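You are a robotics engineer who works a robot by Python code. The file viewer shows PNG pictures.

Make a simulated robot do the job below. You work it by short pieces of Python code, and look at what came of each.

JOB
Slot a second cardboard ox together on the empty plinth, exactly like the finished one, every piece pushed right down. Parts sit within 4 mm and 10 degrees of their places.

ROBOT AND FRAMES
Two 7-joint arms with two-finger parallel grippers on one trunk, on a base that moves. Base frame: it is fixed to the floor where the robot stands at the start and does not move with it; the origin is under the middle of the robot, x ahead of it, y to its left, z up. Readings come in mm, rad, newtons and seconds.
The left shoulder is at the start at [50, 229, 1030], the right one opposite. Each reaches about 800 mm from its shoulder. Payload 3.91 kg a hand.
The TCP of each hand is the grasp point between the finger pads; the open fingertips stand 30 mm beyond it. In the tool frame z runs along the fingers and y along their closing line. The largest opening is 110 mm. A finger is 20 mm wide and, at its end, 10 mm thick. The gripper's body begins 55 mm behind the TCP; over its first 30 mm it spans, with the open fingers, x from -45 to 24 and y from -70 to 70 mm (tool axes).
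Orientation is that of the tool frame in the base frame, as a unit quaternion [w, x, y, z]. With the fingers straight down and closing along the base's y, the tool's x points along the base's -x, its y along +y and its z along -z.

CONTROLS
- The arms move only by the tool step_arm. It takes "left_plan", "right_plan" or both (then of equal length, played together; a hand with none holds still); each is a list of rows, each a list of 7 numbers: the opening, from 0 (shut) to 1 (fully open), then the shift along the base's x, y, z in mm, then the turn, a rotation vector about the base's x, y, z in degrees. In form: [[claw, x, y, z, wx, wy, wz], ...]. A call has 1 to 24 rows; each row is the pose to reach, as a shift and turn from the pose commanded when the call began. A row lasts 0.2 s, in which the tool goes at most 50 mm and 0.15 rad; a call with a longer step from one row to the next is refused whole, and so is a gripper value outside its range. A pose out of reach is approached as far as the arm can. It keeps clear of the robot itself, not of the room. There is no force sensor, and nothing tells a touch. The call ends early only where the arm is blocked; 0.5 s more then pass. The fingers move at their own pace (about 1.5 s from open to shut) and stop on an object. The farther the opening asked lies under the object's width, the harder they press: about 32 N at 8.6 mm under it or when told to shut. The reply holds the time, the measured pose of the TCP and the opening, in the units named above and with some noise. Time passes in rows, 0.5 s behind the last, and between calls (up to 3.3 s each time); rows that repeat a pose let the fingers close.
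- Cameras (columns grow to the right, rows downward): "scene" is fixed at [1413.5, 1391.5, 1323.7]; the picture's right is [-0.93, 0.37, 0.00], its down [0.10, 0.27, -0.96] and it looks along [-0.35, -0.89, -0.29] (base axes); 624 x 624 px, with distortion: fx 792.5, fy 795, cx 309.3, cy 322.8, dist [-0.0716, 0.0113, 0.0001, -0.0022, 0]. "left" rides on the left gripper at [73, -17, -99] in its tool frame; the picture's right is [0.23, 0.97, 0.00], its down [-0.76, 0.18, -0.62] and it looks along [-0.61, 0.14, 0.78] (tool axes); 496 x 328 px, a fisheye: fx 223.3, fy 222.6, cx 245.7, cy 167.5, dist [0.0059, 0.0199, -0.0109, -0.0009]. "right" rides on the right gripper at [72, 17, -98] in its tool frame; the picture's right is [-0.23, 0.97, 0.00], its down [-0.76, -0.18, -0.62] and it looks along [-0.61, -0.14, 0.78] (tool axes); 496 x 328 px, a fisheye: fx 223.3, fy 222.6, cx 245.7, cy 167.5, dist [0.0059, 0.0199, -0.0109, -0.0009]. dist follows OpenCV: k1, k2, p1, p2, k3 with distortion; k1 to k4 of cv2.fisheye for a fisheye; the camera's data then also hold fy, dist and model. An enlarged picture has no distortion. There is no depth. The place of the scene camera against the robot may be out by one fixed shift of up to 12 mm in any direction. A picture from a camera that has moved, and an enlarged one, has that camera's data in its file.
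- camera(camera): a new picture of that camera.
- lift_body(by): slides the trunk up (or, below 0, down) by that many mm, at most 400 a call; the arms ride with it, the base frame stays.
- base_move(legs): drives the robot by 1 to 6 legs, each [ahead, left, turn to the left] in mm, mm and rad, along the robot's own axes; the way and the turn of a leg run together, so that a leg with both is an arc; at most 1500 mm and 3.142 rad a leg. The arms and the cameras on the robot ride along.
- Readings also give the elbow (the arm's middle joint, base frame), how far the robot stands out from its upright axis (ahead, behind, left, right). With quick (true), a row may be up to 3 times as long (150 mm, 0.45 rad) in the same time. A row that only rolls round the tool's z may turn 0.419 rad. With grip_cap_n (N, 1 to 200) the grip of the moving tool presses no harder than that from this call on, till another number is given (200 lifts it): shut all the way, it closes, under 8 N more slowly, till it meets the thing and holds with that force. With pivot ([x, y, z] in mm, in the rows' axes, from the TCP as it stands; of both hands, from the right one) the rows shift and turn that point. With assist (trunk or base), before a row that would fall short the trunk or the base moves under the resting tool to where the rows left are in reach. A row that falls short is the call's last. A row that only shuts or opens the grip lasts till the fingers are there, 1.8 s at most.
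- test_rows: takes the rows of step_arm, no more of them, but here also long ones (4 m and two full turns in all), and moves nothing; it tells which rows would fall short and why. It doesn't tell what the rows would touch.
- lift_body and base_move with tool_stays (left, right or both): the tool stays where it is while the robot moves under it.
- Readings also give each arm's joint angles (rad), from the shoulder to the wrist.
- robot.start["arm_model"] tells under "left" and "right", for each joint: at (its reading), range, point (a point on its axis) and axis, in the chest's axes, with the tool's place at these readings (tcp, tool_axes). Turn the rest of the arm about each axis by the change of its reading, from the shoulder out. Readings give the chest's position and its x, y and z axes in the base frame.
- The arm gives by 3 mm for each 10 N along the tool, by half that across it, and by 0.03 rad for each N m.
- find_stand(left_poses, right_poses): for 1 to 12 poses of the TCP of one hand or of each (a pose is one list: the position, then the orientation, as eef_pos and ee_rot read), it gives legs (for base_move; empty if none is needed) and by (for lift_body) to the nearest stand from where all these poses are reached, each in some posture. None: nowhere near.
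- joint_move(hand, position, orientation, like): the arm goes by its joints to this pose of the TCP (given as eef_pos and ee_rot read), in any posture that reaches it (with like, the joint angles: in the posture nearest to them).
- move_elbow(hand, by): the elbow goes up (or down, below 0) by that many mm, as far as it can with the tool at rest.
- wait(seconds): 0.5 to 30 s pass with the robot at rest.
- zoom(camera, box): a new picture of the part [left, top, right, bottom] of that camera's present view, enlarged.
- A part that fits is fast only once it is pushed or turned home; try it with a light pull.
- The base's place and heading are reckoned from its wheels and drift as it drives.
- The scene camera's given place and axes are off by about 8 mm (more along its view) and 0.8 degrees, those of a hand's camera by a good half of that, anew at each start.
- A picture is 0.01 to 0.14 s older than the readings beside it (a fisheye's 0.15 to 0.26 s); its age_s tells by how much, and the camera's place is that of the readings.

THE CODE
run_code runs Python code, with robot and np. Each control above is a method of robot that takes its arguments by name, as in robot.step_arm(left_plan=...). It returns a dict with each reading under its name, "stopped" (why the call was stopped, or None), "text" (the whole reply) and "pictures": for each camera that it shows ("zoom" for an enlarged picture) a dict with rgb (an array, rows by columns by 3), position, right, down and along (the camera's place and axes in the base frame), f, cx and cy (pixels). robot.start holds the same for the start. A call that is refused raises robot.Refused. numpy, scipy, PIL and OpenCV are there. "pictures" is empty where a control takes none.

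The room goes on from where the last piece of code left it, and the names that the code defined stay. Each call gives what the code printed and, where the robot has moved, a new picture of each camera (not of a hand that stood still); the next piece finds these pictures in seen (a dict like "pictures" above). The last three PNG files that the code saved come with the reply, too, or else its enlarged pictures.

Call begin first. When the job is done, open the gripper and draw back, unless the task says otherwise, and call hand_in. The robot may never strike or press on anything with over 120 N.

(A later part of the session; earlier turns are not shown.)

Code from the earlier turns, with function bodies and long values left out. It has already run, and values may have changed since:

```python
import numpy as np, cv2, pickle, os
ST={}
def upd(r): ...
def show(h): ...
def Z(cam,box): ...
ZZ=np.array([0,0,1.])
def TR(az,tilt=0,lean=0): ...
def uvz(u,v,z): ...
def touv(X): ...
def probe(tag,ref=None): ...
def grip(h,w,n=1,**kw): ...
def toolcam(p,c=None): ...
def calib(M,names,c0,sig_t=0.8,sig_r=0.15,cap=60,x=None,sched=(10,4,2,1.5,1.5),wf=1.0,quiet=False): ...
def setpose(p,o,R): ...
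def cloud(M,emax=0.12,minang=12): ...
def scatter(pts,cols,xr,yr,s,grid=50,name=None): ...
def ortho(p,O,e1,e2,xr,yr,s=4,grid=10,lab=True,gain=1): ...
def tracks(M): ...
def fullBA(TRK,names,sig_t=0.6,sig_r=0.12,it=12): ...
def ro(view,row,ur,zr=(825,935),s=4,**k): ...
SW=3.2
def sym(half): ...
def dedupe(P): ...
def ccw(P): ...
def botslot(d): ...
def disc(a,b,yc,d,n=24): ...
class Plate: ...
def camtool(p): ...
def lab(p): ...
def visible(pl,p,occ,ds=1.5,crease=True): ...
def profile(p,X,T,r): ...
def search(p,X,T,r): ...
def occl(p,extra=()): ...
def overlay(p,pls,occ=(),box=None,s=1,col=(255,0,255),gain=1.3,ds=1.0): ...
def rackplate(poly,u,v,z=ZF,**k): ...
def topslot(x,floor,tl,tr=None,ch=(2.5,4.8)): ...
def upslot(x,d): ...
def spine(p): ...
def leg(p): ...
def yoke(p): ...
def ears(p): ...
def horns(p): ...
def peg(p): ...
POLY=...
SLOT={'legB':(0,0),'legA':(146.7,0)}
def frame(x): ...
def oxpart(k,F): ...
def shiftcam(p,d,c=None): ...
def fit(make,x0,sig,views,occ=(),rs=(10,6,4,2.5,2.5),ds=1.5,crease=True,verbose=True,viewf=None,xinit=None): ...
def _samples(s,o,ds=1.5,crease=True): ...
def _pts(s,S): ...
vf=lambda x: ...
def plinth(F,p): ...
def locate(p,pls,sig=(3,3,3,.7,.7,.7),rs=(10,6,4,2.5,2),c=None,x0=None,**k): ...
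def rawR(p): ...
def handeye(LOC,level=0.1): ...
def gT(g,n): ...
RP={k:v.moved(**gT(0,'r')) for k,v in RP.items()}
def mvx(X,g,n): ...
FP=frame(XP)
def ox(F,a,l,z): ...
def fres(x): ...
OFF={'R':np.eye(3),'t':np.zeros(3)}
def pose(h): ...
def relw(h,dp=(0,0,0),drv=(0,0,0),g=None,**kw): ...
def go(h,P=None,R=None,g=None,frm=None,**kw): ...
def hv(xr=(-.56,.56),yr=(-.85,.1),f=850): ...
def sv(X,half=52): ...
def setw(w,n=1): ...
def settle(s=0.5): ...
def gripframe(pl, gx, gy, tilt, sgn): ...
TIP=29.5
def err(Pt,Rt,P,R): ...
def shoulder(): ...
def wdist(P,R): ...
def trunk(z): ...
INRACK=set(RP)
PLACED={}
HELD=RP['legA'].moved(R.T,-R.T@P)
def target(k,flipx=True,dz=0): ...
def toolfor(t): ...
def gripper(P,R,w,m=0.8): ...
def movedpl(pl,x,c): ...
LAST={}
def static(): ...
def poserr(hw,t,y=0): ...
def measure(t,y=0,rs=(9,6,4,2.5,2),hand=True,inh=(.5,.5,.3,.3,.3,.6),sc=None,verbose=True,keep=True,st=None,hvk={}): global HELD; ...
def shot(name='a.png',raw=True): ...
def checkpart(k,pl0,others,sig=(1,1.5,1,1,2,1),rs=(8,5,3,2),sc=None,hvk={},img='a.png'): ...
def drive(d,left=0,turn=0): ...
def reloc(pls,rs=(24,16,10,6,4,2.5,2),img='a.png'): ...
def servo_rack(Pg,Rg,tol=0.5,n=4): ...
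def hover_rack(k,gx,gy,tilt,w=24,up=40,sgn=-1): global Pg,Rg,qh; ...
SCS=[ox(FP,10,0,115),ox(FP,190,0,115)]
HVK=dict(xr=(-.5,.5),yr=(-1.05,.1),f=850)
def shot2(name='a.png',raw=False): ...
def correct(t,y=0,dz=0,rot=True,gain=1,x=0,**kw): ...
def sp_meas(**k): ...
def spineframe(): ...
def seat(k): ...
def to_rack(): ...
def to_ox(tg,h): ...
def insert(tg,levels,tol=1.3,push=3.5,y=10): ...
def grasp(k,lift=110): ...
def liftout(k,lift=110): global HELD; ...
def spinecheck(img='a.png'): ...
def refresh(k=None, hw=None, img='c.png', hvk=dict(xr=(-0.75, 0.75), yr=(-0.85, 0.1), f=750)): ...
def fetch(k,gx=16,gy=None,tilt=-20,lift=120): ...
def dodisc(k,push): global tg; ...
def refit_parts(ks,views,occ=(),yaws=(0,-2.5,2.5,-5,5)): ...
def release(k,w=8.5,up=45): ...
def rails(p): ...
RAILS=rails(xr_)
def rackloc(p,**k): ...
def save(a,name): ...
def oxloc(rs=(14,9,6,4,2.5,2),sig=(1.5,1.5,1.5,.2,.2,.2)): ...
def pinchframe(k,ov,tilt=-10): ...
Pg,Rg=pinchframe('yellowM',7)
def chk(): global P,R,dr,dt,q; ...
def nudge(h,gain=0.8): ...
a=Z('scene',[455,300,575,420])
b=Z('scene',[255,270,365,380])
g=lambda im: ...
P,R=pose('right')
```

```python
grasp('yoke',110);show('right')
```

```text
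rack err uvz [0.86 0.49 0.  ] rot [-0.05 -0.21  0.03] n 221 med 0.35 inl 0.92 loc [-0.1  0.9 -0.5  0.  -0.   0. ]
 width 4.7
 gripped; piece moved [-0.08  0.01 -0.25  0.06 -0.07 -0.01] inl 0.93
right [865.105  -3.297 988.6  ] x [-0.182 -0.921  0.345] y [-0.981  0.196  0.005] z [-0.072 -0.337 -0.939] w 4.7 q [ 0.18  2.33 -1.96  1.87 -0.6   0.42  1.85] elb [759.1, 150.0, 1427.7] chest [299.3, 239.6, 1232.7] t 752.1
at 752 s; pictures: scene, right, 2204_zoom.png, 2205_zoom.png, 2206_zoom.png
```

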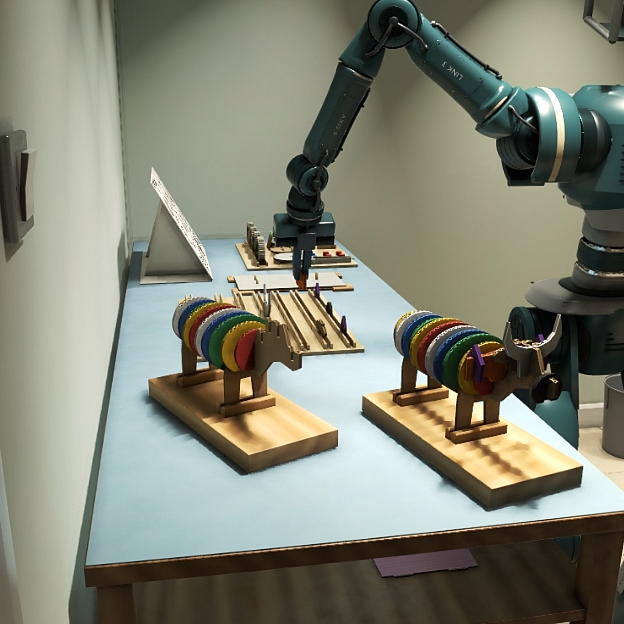

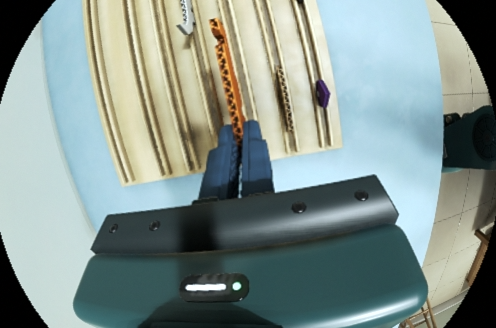

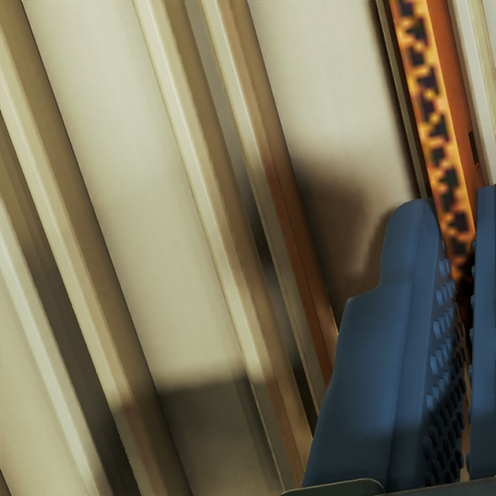

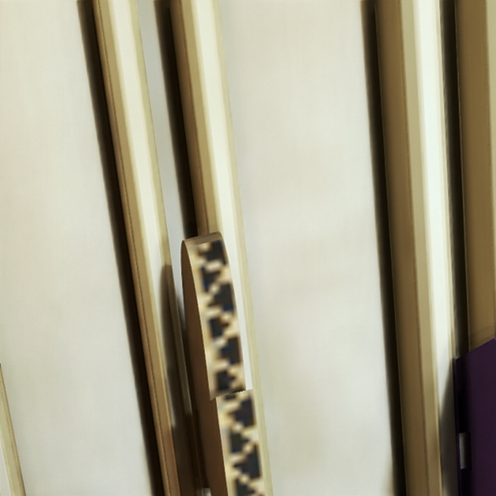

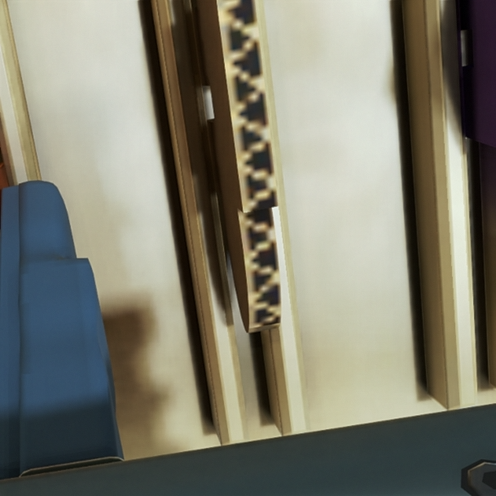

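```python
tg=seat('yoke')
to_ox(tg,42);shot('c.png');show('right')
```

```text
wd 463 zt 1073
 piece a,l,z [-1.44  1.75 69.46] rot [ 0.33  0.3  -0.23] | tool [ 0.34  0.48 -0.38 -0.08  0.04  0.01] inhand [-0.27  0.3   0.01  0.11 -0.01  0.19] sc [-0.02  0.08 -0.16] n 2423 med 0.36 inl 0.86
 piece a,l,z [ 0.76 -0.88 41.67] rot [-0.07 -0.38  0.21] | tool [ 0.01  1.14 -0.83  0.02  0.15  0.01] inhand [ 0.12  0.16 -0.05  0.02  0.01 -0.23] sc [ 0.01  0.04 -0.14] n 2100 med 0.35 inl 0.87
right [1044.389  374.353 1044.9  ] x [0.917 0.201 0.344] y [ 0.212 -0.977  0.005] z [ 0.337  0.068 -0.939] w 4.7 q [ 0.07  2.15 -0.88  1.57 -1.15  0.67  0.83] elb [797.1, 191.8, 1392.1] chest [299.1, 239.6, 1232.3] t 760.9
at 761 s; pictures: scene, right, c.png
```

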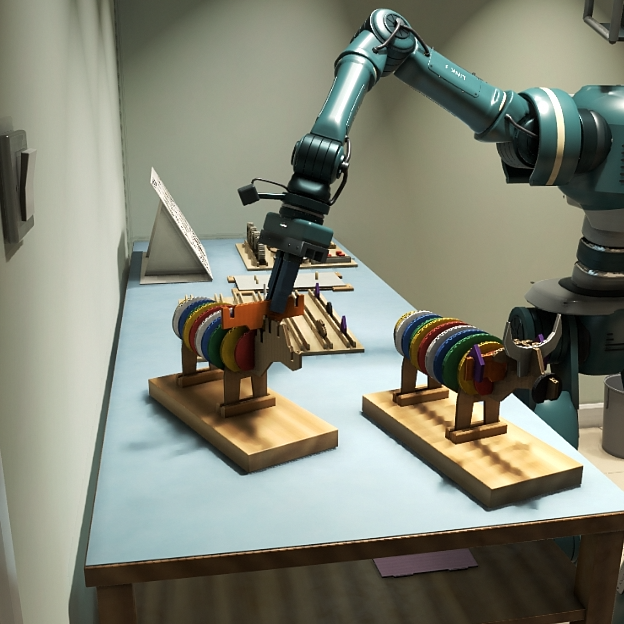

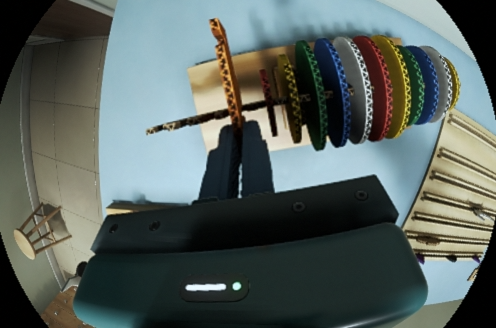

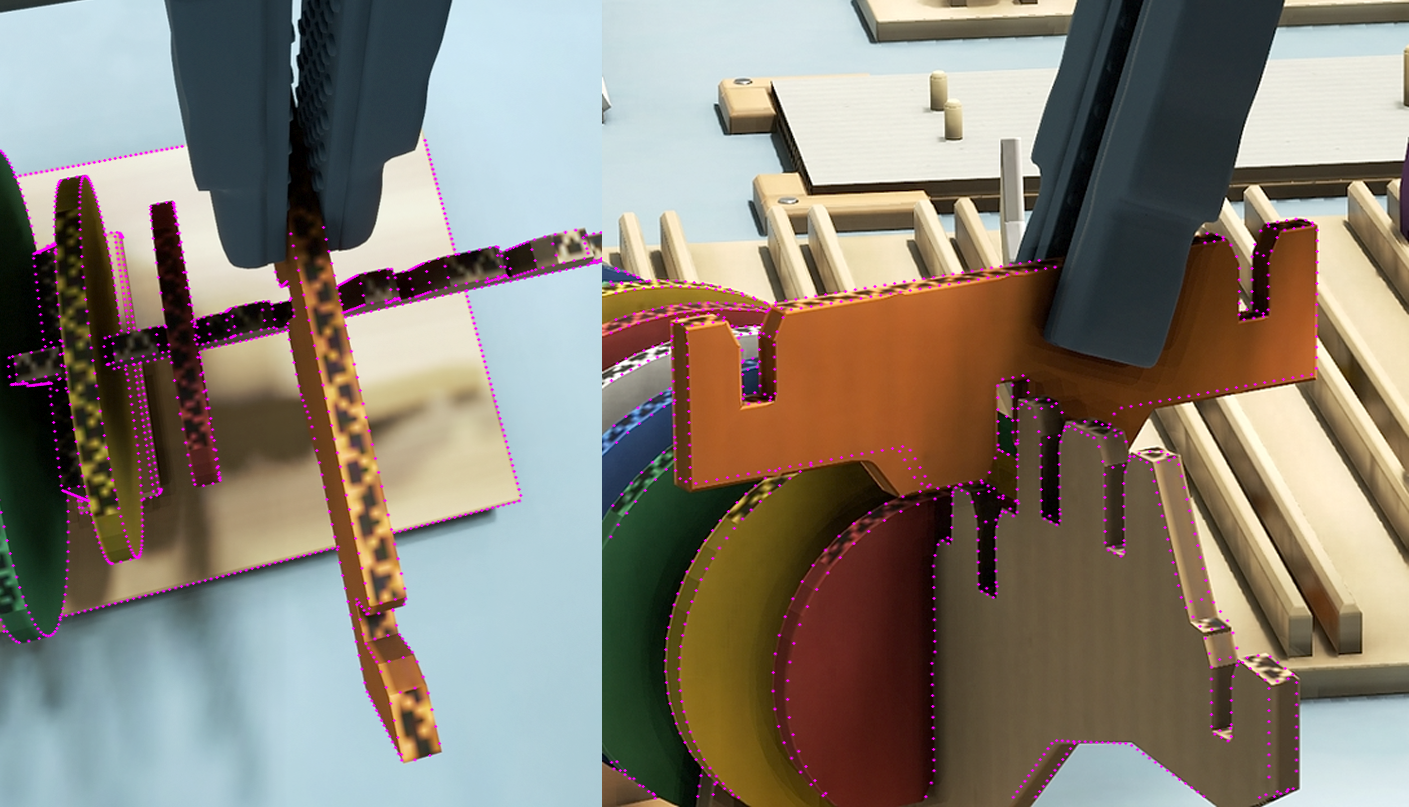

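```python
def yokep(p):
    d,x0,x1,y1,W,H,xs_,ys,yb=p
    return ccw(sym([(SW,d),(SW,5+yb),(SW+2.5,yb),(x0,yb),(x1,y1),(W,y1),(W,H),(xs_+5.7,H),(xs_+3.2,H-4.8),(xs_+3.2,ys),(xs_-3.2,ys),(xs_-3.2,H-4.8),(xs_-5.7,H)]))
hw=LAST['hw'];oc=LAST['st']+gripper(LAST['P'],LAST['R'],LAST['w'],m=1.8)[:2]
x,info=fit(lambda x:[Plate(yokep(x),hw.O,hw.e1,hw.e2)],[18.4,21,29,9,65.8,37.8,51.9,21.8,0],[1,3,3,1,1,1,1,1,1],LAST['vs'],occ=oc,rs=(12,8,5,3,2.5),ds=1)
yp=x
im=overlay(LAST['vs'][1],[Plate(yokep(x),hw.O,hw.e1,hw.e2)],occ=oc,s=2,ds=1.5,gain=1.6);save(im[250:950],'c.png')
```

```text
fit [17.83 24.77 29.38  7.79 65.68 37.79 51.95 21.82  0.03] sd [0.21 0.27 0.39 0.08 0.06 0.05 0.04 0.11 0.11] n 798/833 med 0.36 inl 0.81
at 761 s; pictures: c.png
```

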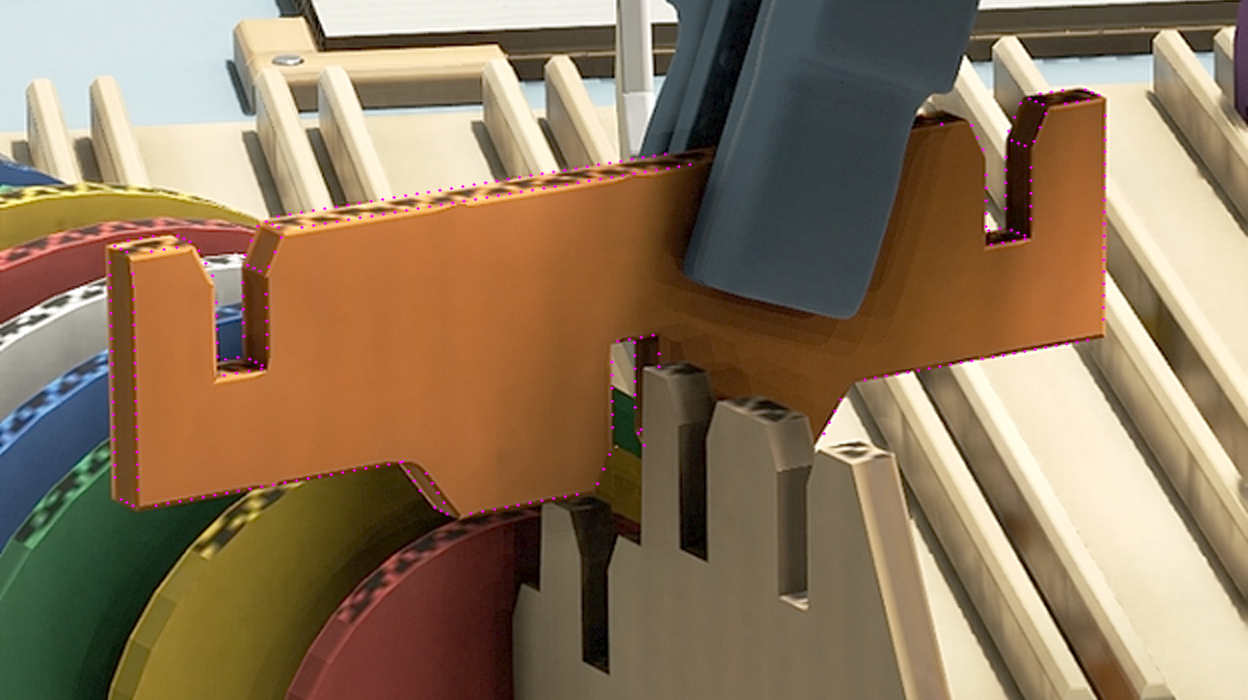

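```python
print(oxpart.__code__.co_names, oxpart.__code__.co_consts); print(SLOT)
POLY['yoke']=yokep(np.r_[yp[:8],0]);HELD.poly=POLY['yoke']
tg=seat('yoke');print(tg.O)
d,r=measure(tg,y=10)
d=insert(tg,[22,10,3],push=0.0)
shot('c.png')
```

```text
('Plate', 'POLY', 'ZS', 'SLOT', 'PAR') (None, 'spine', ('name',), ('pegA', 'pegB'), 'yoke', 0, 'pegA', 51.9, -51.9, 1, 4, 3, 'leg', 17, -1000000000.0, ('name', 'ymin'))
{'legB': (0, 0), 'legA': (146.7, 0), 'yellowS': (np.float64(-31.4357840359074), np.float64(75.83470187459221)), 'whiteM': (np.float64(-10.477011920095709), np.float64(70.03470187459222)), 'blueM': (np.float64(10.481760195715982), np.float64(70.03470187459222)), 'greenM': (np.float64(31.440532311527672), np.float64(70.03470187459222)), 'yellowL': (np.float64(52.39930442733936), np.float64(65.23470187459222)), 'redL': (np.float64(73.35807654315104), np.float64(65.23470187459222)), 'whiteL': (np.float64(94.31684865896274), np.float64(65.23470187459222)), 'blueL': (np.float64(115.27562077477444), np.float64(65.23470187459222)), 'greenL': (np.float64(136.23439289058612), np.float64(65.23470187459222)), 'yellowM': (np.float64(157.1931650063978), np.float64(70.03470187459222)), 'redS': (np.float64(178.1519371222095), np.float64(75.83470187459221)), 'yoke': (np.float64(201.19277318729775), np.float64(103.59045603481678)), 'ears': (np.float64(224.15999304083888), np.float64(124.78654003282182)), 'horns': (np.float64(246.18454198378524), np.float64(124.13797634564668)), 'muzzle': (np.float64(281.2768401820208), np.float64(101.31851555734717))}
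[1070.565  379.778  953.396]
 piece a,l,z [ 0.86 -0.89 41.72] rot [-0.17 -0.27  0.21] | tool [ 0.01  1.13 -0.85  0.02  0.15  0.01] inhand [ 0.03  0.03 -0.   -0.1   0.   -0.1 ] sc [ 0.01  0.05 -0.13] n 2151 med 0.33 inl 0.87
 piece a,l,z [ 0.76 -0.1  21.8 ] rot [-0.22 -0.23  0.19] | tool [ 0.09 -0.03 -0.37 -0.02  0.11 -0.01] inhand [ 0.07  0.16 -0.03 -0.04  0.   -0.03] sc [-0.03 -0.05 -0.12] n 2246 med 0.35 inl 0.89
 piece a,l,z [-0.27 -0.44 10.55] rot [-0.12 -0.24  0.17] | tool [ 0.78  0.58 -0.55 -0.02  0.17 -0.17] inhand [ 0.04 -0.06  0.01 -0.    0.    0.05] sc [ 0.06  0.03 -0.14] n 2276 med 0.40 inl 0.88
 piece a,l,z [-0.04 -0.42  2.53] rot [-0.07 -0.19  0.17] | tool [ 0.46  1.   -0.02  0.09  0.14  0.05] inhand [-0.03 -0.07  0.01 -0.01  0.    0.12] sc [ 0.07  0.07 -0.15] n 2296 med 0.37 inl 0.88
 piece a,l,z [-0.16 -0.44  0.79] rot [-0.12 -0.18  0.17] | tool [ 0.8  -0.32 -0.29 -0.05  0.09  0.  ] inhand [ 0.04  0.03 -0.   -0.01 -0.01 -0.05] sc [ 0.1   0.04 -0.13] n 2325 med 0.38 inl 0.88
at 769 s; pictures: scene, right, c.png
```

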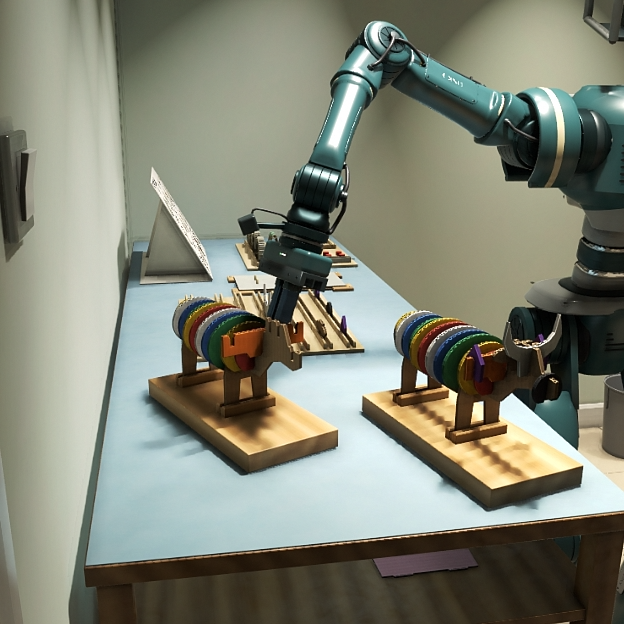

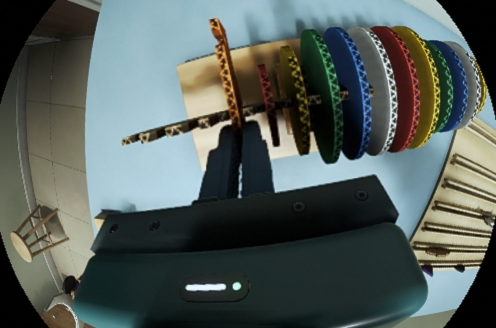

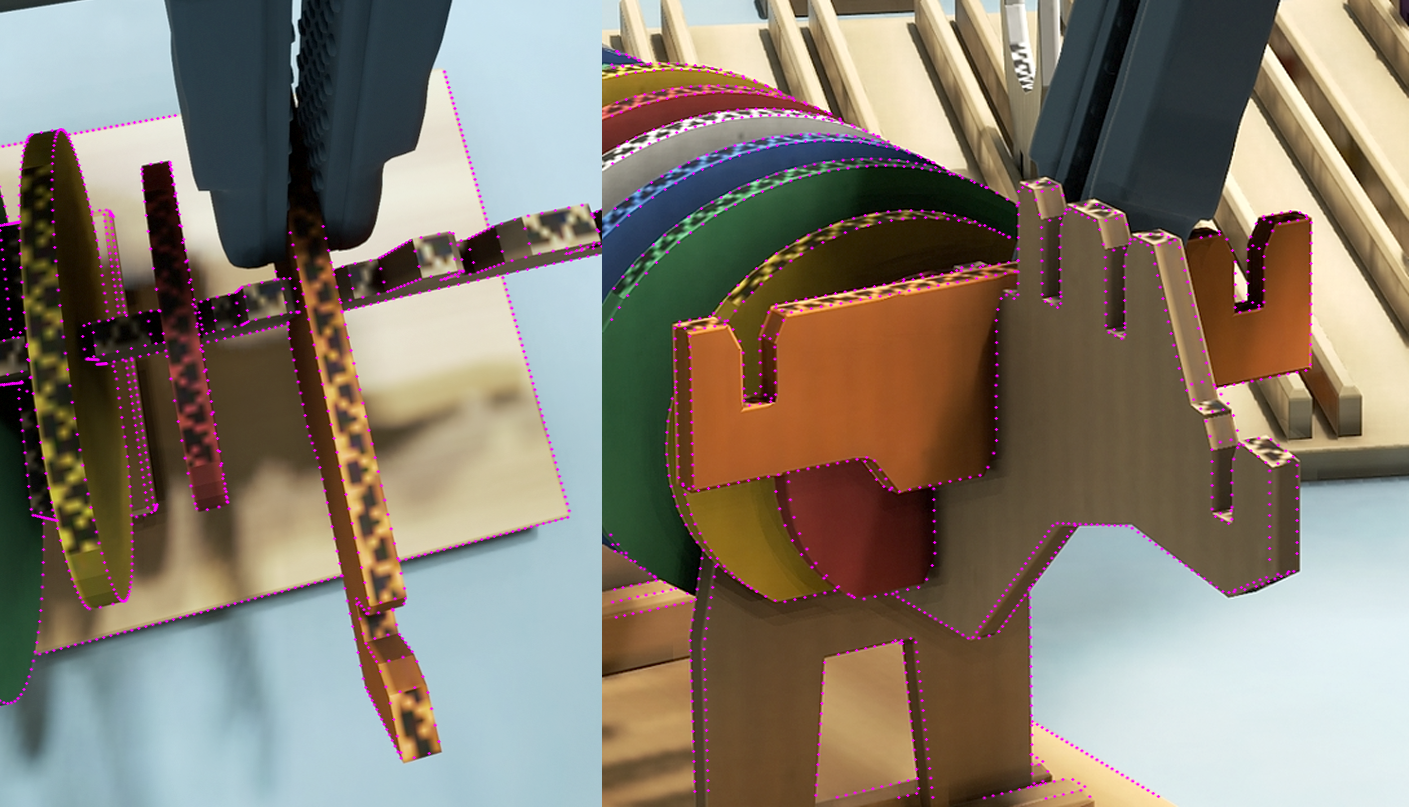

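```python
release('yoke');show('right')
```

```text
opened to 9.8
 spine at rear/front leg [array([ 0.25, -0.48, -0.66]), array([ 0.24,  0.11, -0.25])] rot [-0.02  0.16 -0.23] inl 0.85
  yoke against its seat a,l,z [-0.14 -0.49  0.66] rot [0.11 0.03 0.18]
   redS a,l,z [-0.38 -0.07 -0.54] rot [ 0.27 -0.04  0.  ] n 270 inl 0.81
right [1046.289  373.955 1052.9  ] x [0.917 0.201 0.346] y [ 0.212 -0.977  0.005] z [ 0.339  0.068 -0.938] w 9.8 q [ 0.09  2.16 -0.88  1.56 -1.13  0.69  0.81] elb [793.9, 187.1, 1394.9] chest [299.2, 239.6, 1232.3] t 773.6
at 774 s; pictures: scene, right, c.png
```

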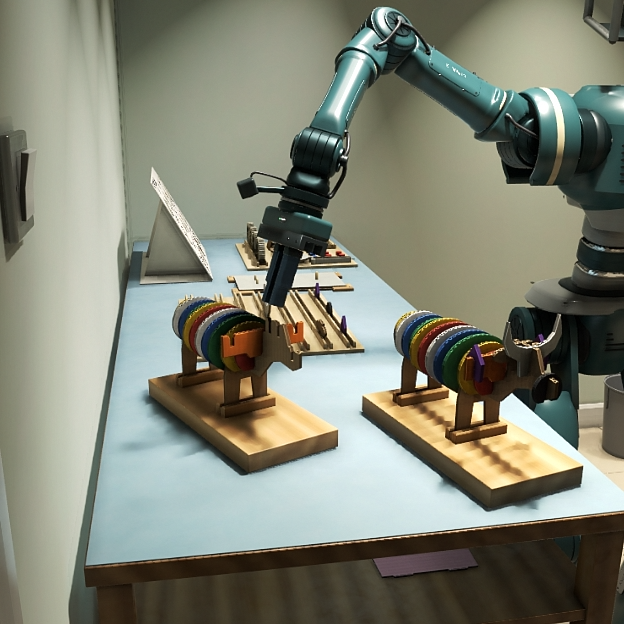

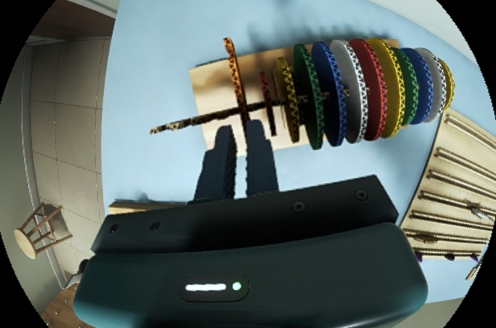

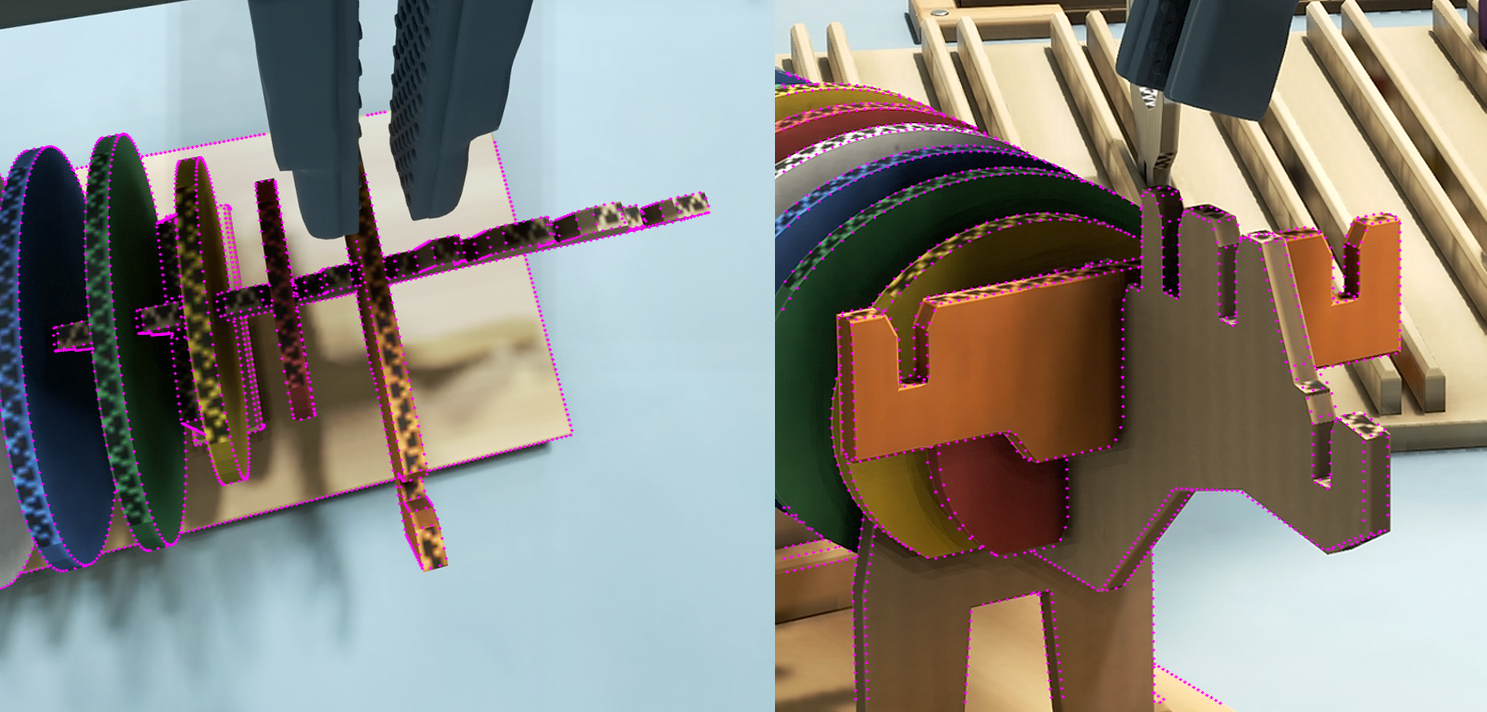

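```python
import pickle
SLOT['yoke']=(SLOT['yoke'][0],SLOT['yoke'][1]+0.57)
print(poserr(PLACED['yoke'],seat('yoke'),20))
_seat0=seat
def pegseat(k):
    y=PLACED['yoke'];Lw=FP[2];s=np.sign(y.e1@Lw)*(1 if k=='pegA' else -1)
    e1=y.n*np.sign(y.n@FP[1])
    return Plate(POLY[k],y.W([s*51.95,21.82-14.3,0])[0],e1,y.e2,name=k)
def seat(k): return pegseat(k) if k[:3]=='peg' else _seat0(k)
print('shoulder',touv(shoulder()))
for k in('pegA','pegB'):
    t=seat(k);print(k,touv(t.O),t.e1,t.e2)
    for tilt in(0,-10,-20,10):
        Pk,Rk=gripframe(RP[k],0,33,tilt,-1);Pt,Rt=gripframe(t,0,33,tilt,-1)
        print('  tilt',tilt,'rack wd %.0f'%wdist(Pk,Rk),'ox wd %.0f'%wdist(Pt,Rt),'high %.0f'%wdist(Pt+ZZ*60,Rt))
for k,gy in(('ears',20),('muzzle',19),('horns',21)):
    Pk,Rk=gripframe(RP[k],16,gy,-20,-1);Pt,Rt=gripframe(seat(k),16,gy,-20,-1);print(k,'rack wd %.0f'%wdist(Pk,Rk),'ox wd %.0f'%wdist(Pt,Rt))
```

```text
(array([-0.143, -0.495,  0.093]), array([0.11 , 0.034, 0.178]))
shoulder [ 339.657  479.063 1232.3  ]
pegA [ 596.186 1026.303  961.502] [-0.211  0.977  0.003] [ 0.002 -0.003  1.   ]
  tilt 0 rack wd 377 ox wd 605 high 606
  tilt -10 rack wd 359 ox wd 607 high 608
  tilt -20 rack wd 348 ox wd 612 high 612
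  tilt 10 rack wd 399 ox wd 605 high 606
pegB [555.369 930.755 961.667] [-0.211  0.977  0.003] [ 0.002 -0.003  1.   ]
  tilt 0 rack wd 579 ox wd 501 high 502
  tilt -10 rack wd 549 ox wd 504 high 505
  tilt -20 rack wd 522 ox wd 510 high 510
  tilt 10 rack wd 612 ox wd 501 high 502
ears rack wd 387 ox wd 465
muzzle rack wd 417 ox wd 476
horns rack wd 518 ox wd 467
at 774 s; pictures: none, as the robot has not moved
```

```python
def savestate():
    pickle.dump(dict(PLACED={k:(v.poly,v.O,v.e1,v.e2) for k,v in PLACED.items()},INRACK=INRACK,OFF=OFF,SLOT=SLOT),open('state3.pkl','wb'))
savestate()
to_rack()
hover_rack('pegB',0,34,-10);show('right')
save(overlay(qh,[RP[n] for n in INRACK],ds=2),'c.png')
```

```text
hover err [ 1.4  0.2 -0.1] [-0.13  0.03 -0.48] inl 0.70 wd 549
right [ 715.341 -284.723  932.1  ] x [-0.184 -0.967  0.174] y [-0.982  0.187  0.002] z [-0.034 -0.171 -0.985] w 23.8 q [-0.95  1.03 -2.2   1.11  1.88  1.33  0.  ] elb [759.7, 44.1, 1144.8] chest [300.9, 238.9, 1237.2] t 787.2
at 787 s; pictures: scene, right, c.png
```

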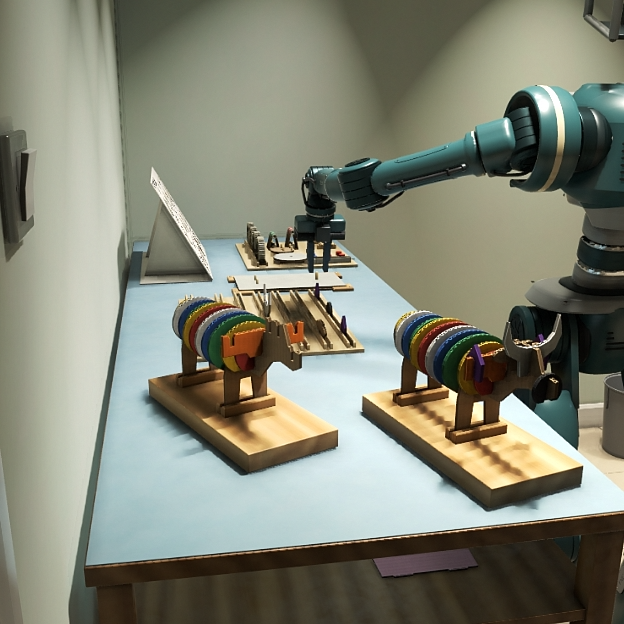

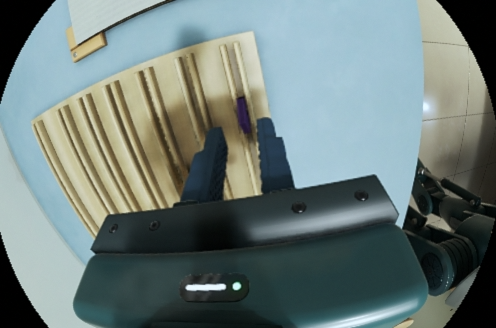

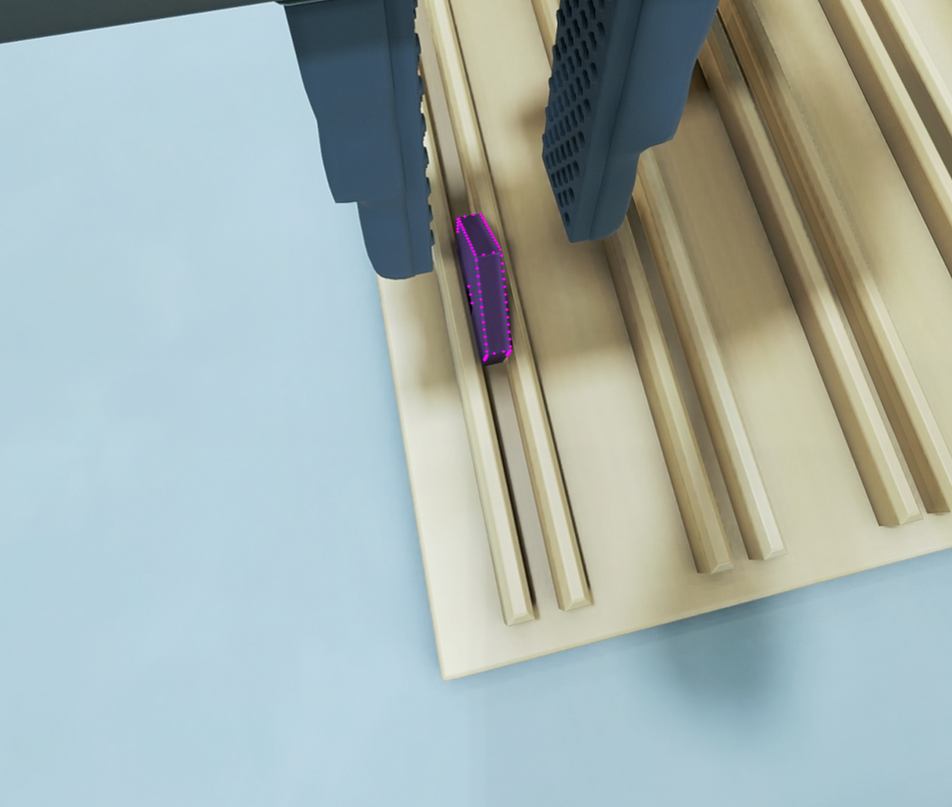

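```python
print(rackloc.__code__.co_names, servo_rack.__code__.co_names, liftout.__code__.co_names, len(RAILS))
p=hv();q,x,info=locate(p,[RP[n] for n in INRACK]+list(RAILS),ds=3,sig=(1.5,1.5,1.5,.2,.2,.2),rs=(10,6,4,2.5,2))
print(err(Pg+ZZ*40,Rg,*camtool(q)))
save(overlay(q,[RP[n] for n in INRACK]+list(RAILS),ds=2),'c.png')
```

```text
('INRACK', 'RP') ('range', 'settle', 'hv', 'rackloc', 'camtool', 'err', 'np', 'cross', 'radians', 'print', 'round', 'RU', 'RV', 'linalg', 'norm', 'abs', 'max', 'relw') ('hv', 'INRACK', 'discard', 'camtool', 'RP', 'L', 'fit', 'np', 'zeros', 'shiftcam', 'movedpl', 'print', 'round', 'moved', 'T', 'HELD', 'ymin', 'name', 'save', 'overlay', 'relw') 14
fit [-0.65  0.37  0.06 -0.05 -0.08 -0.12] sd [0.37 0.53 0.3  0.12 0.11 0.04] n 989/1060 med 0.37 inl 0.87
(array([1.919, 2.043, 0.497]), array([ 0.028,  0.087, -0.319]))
at 787 s; pictures: c.png
```

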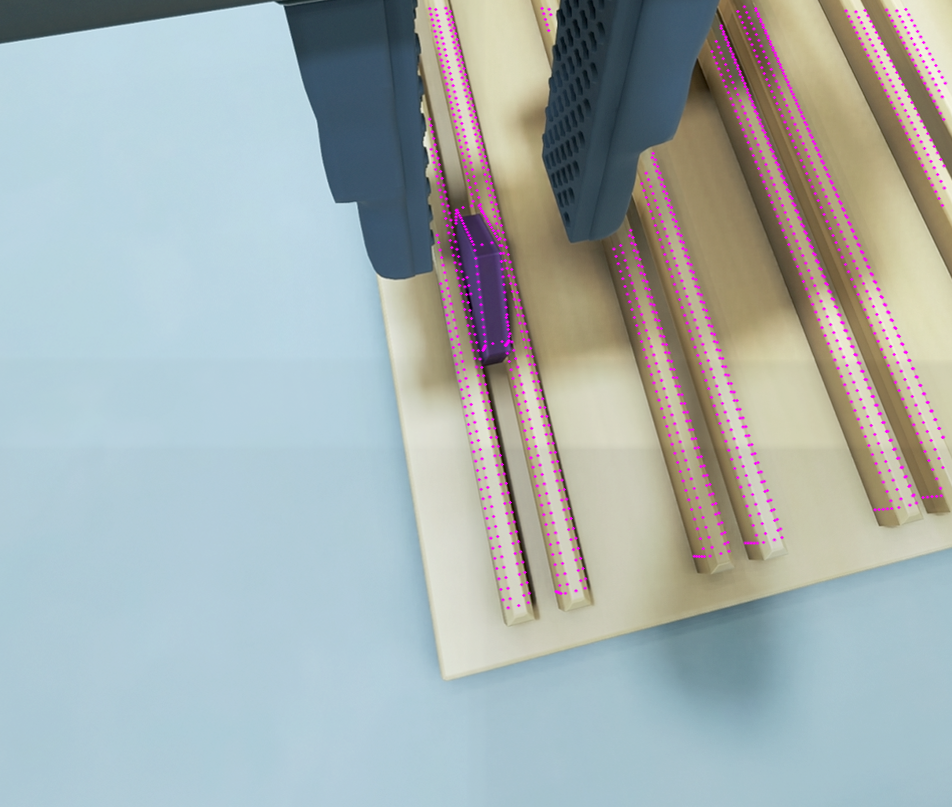

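```python
def refit_rack(k,p=None):
    global qh
    p=hv() if p is None else p;P0,R0=camtool(p);oth=[RP[n] for n in INRACK if n!=k]+list(RAILS);best=None
    for u0 in(0,-2,2):
        x,info=fit(lambda x:[movedpl(RP[k],x[6:],[0,0,0])]+oth,np.zeros(12),[1.5,1.5,1.5,.2,.2,.2,3,.05,.3,.5,.5,.05],None,viewf=lambda x:[shiftcam(p,x[:6],P0)],rs=(9,6,4,2.5,2),ds=2,verbose=False,xinit=[0]*6+[u0]+[0]*5)
        print('  ',x.round(2),info['n'],'%.3f'%info['inl'])
        if best is None or info['inl']*info['n']>best[1]['inl']*best[1]['n']: best=(x,info)
    x=best[0];RP[k]=movedpl(RP[k],x[6:],[0,0,0]);qh=shiftcam(p,x[:6],P0);return qh
refit_rack('pegB',p)
Pg,Rg=gripframe(RP['pegB'],0,34,-10,-1);print(err(Pg+ZZ*40,Rg,*camtool(qh)))
im=overlay(qh,[RP['pegB']],occ=RAILS,ds=2,box=[380,150,620,420],s=3,gain=1.8);save(im,'c.png')
```

```text
[-0.44  0.11 -0.03 -0.11 -0.11 -0.13 -1.48 -0.   -0.1  -0.1   0.02  0.  ] 1495 0.882
   [-0.44  0.17 -0.03 -0.11 -0.11 -0.13 -2.53  0.    0.07  0.06  0.17  0.  ] 1504 0.884
   [-0.46  0.11 -0.06 -0.11 -0.12 -0.13  0.36  0.    0.05  0.15 -0.05  0.  ] 1480 0.884
(array([ 1.585, -0.417,  0.591]), array([ 0.089,  0.122, -0.137]))
at 787 s; pictures: c.png
```

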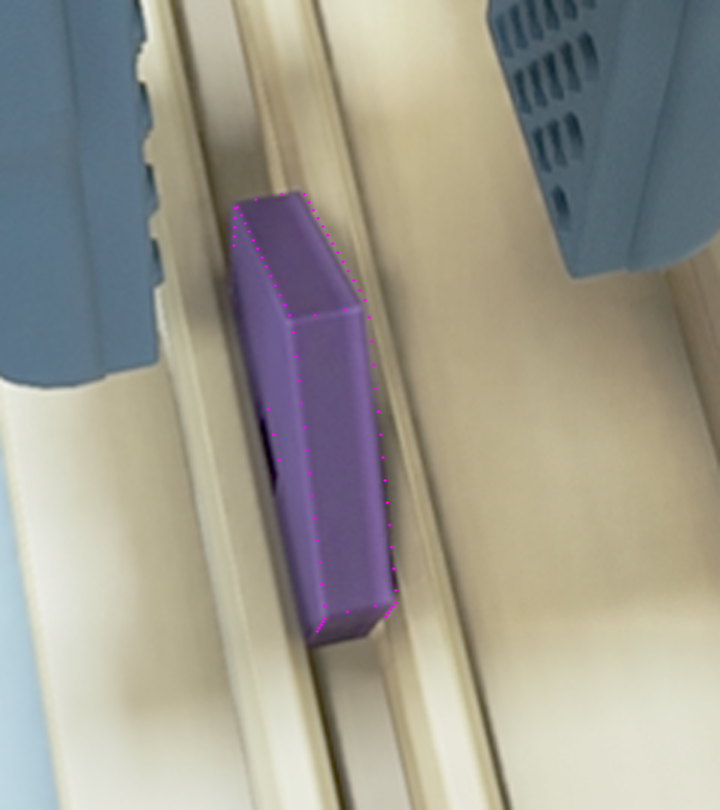

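```python
def rackloc(p,**k):
    return locate(p,[RP[n] for n in INRACK]+list(RAILS),ds=2.5,**{**dict(sig=(1.5,1.5,1.5,.2,.2,.2),rs=(10,6,4,2.5,2)),**k})
def liftout(k,lift=110):
    global HELD
    p=hv();INRACK.discard(k);P0,R0=camtool(p);oth=[RP[n] for n in INRACK]+list(RAILS);gp=RP[k].L(P0+R0[:,2]*22)[0]*[1,1,0]
    x,info=fit(lambda x:[movedpl(RP[k],x[6:],gp)]+oth,np.zeros(12),[1,1,1,.15,.15,.15,.8,.2,.6,.5,.5,.15],None,viewf=lambda x:[shiftcam(p,x[:6],P0)],rs=(9,6,4,2.5,2),ds=2,verbose=False)
    q=shiftcam(p,x[:6],P0);P,R=camtool(q);hw=movedpl(RP[k],x[6:],gp);print(' gripped; piece moved',x[6:].round(2),'inl %.2f'%info['inl'],'tip on piece',hw.L(P+R[:,2]*TIP).round(1))
    HELD=hw.moved(R.T,-R.T@P);HELD.ymin=-1e9;HELD.name=k
    save(overlay(q,[hw]+oth,ds=2,gain=1.6)[:,150:-100],'c.png')
    relw('right',[0,0,20],step_=4);relw('right',[0,0,lift-20],step_=20)
grasp('pegB',110);show('right')
```

```text
rack err uvz [-0.28  0.5   0.21] rot [ 0.03 -0.25  0.37] n 796 med 0.37 inl 0.90 loc [-0.9 -0.4  0.4 -0.1  0.  -0. ]
 rack err uvz [-0.22  0.31 -0.07] rot [-0.03 -0.26 -0.16] n 804 med 0.37 inl 0.88 loc [-0.4 -0.5  0.6 -0.1  0.1 -0.1]
 width 5.3
 gripped; piece moved [ 0.42  0.01  0.02 -0.    0.    0.  ] inl 0.90 tip on piece [[ 0.3 34.  -0.4]]
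right [ 717.44  -284.521 1004.1  ] x [-0.184 -0.967  0.174] y [-0.982  0.187  0.002] z [-0.034 -0.171 -0.985] w 5.3 q [-1.05  1.07 -2.26  1.17  1.88  1.5  -0.01] elb [763.0, 47.1, 1165.9] chest [300.2, 238.7, 1235.6] t 794.0
at 794 s; pictures: scene, right, c.png
```

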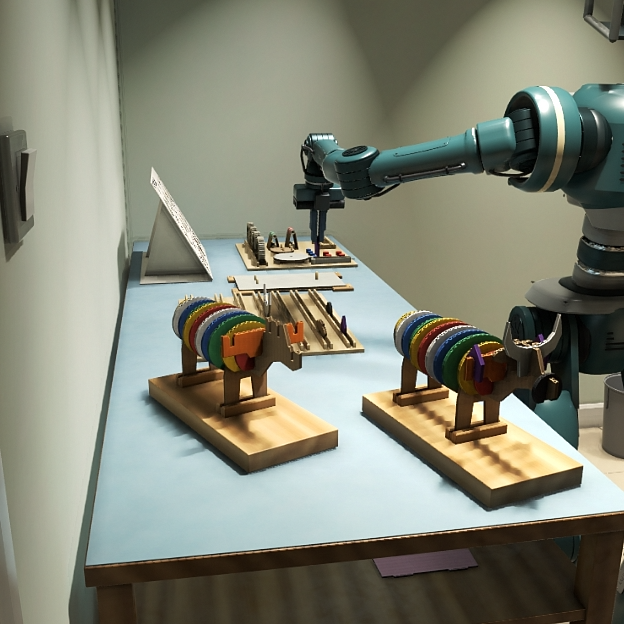

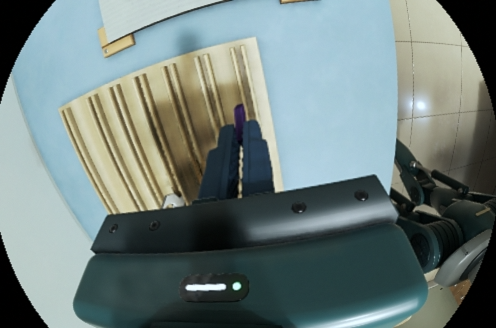

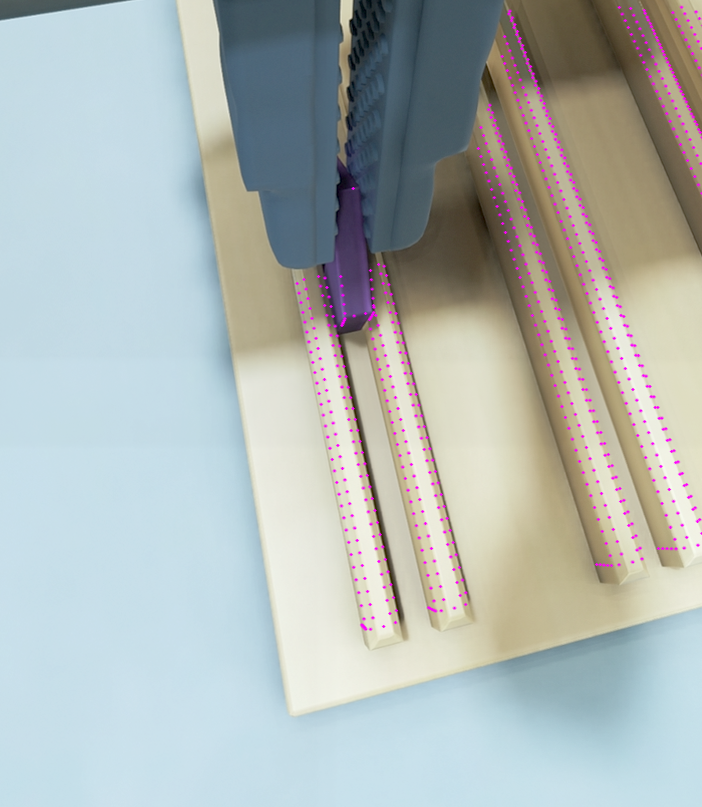

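```python
relw('right',ZZ*30,step_=20)
go('right',uvz(-20,860,1045),TR(260,-10));show('right')
r=upd(robot.move_elbow(hand='right',by=150));print(r['stopped']);show('right')
```

```text
right [ 841.753 -180.117 1044.   ] x [-0.176 -0.969  0.174] y [-0.984  0.179 -0.   ] z [-0.031 -0.171 -0.985] w 5.3 q [-0.92  1.54 -2.23  1.36  1.56  1.4   0.16] elb [829.5, 151.0, 1229.9] chest [300.3, 238.6, 1235.6] t 796.5
None
right [ 841.853 -180.217 1044.4  ] x [-0.175 -0.969  0.174] y [-0.984  0.177 -0.   ] z [-0.031 -0.171 -0.985] w 5.3 q [-0.92  1.54 -2.23  1.36  1.56  1.4   0.16] elb [829.5, 151.0, 1229.9] chest [300.3, 238.6, 1235.6] t 796.9
at 797 s; pictures: scene, right
```

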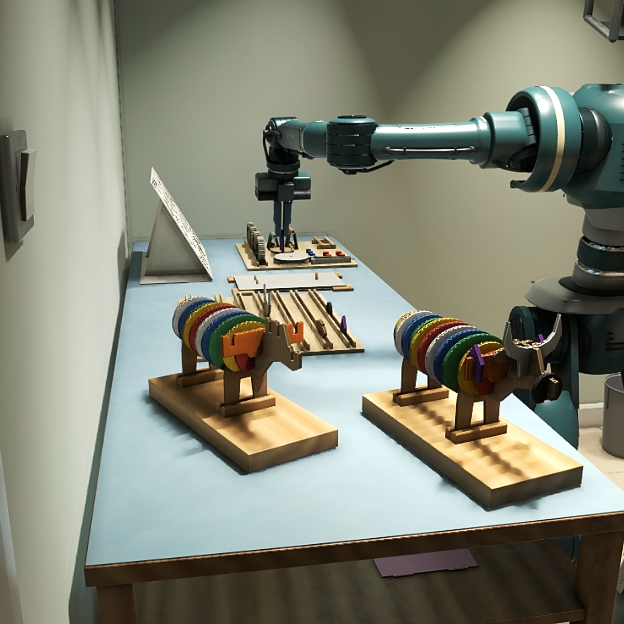

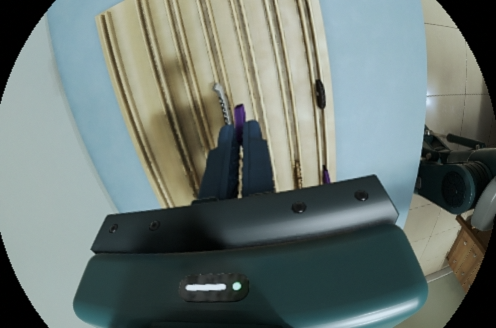

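```python
print(r['text'][:600])
am=robot.start['arm_model']['right'];print([j['range'] for j in (am['joints'] if 'joints' in am else am)] if isinstance(am,list) or 'joints' in am else am.keys())
tg=seat('pegB');Pt,Rt=toolfor(tg.moved(t=ZZ*36));print(Pt,Rt.round(2),wdist(Pt,Rt))
go('right',uvz(120,930,1075),TR(265,-10));show('right')
```

```text
time: 796.9
left_eef_pos: [113.7, 614.5, 1232.1]
left_ee_rot: [0.0, -0.63, 0.777, 0.002]
left_gripper_width: 109.8
left_joint angles: [2.581, 1.061, -2.07, 2.105, -0.977, 1.705, -2.183]
left_elbow: [-150.8, 484.2, 1371.6]
right_eef_pos: [840.2, -180.3, 1044.4]
right_ee_rot: [-0.067, -0.639, 0.765, -0.056]
right_gripper_width: 5.3
right_joint angles: [-0.916, 1.538, -2.234, 1.363, 1.564, 1.403, 0.162]
right_elbow: [829.5, 151.0, 1229.9]
right hand out of reach, approached as far as the arm can: row 1
trunk travel left (down, up): [-454.0, 49.0]
robot x, y, heading: [296.9, 242.5, 1.369]
stands 
dict_keys(['at', 'range', 'point', 'axis', 'slides', 'tcp', 'tool_axes'])
[1017.927  373.473 1060.751] [[ 0.21 -0.98  0.03]
 [-0.96 -0.22 -0.17]
 [ 0.17  0.   -0.99]] 503.2688954854119
right [ 936.052  -59.538 1071.9  ] x [-0.083 -0.982  0.171] y [-0.996  0.084  0.003] z [-0.017 -0.17  -0.985] w 5.3 q [-0.81  1.97 -2.05  1.44  1.19  1.21  0.4 ] elb [836.1, 252.4, 1313.4] chest [300.9, 239.1, 1233.8] t 798.6
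at 799 s; pictures: scene, right
```

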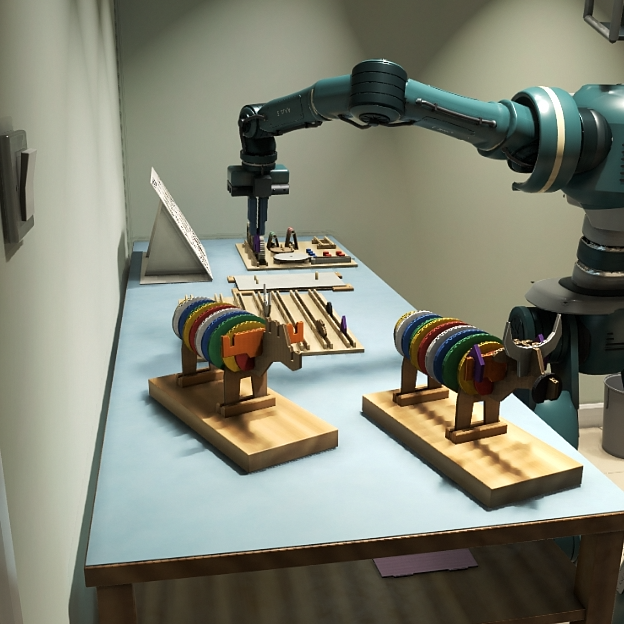

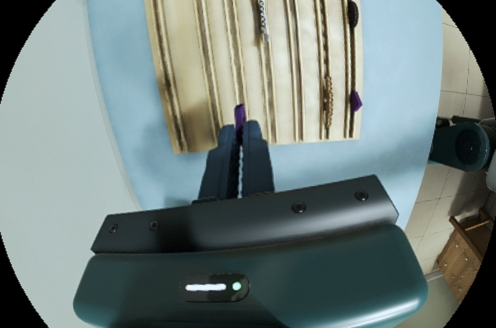

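```python
print(am['range'])
go('right',uvz(330,930,1092),TR(274,-10));show('right')
go('right',[Pt[0],Pt[1],1092],Rt);settle();show('right')
d,r=measure(tg,y=10,rs=(14,9,6,4,2.5,2),inh=(1,.5,.3,.3,.3,.6),sc=[tg.O+ZZ*50,ox(FP,180,0,110)]);shot('c.png')
```

```text
[[-1.15192, 2.96706], [-0.40143, 2.56563], [-2.56563, 2.56563], [0.03491, 2.51327], [-2.86234, 2.86234], [-2.00713, 2.00713], [-3.00197, 3.00197]]
right [ 975.18   146.095 1093.9  ] x [ 0.068 -0.983  0.172] y [-0.998 -0.069 -0.003] z [ 0.014 -0.172 -0.985] w 5.3 q [-0.87  2.5  -1.63  1.66  0.9   1.04  0.72] elb [768.0, 380.0, 1385.4] chest [301.0, 239.2, 1233.5] t 800.6
right [1019.189  374.032 1092.3  ] x [ 0.211 -0.963  0.17 ] y [-0.977 -0.214  0.001] z [ 0.035 -0.166 -0.985] w 5.3 q [-0.51  2.45 -0.85  1.32 -0.21  1.02  1.8 ] elb [763.1, 319.7, 1427.5] chest [299.9, 239.6, 1233.9] t 803.3
 piece a,l,z [ 1.65  1.13 66.97] rot [-0.24  0.16 -0.14] | tool [-0.55  0.71 -0.14  0.26 -0.18 -0.05] inhand [ 0.08  0.65 -0.06  0.08 -0.   -0.03] sc [ 0.   -0.07 -0.21] n 3635 med 0.41 inl 0.87
at 803 s; pictures: scene, right, c.png
```

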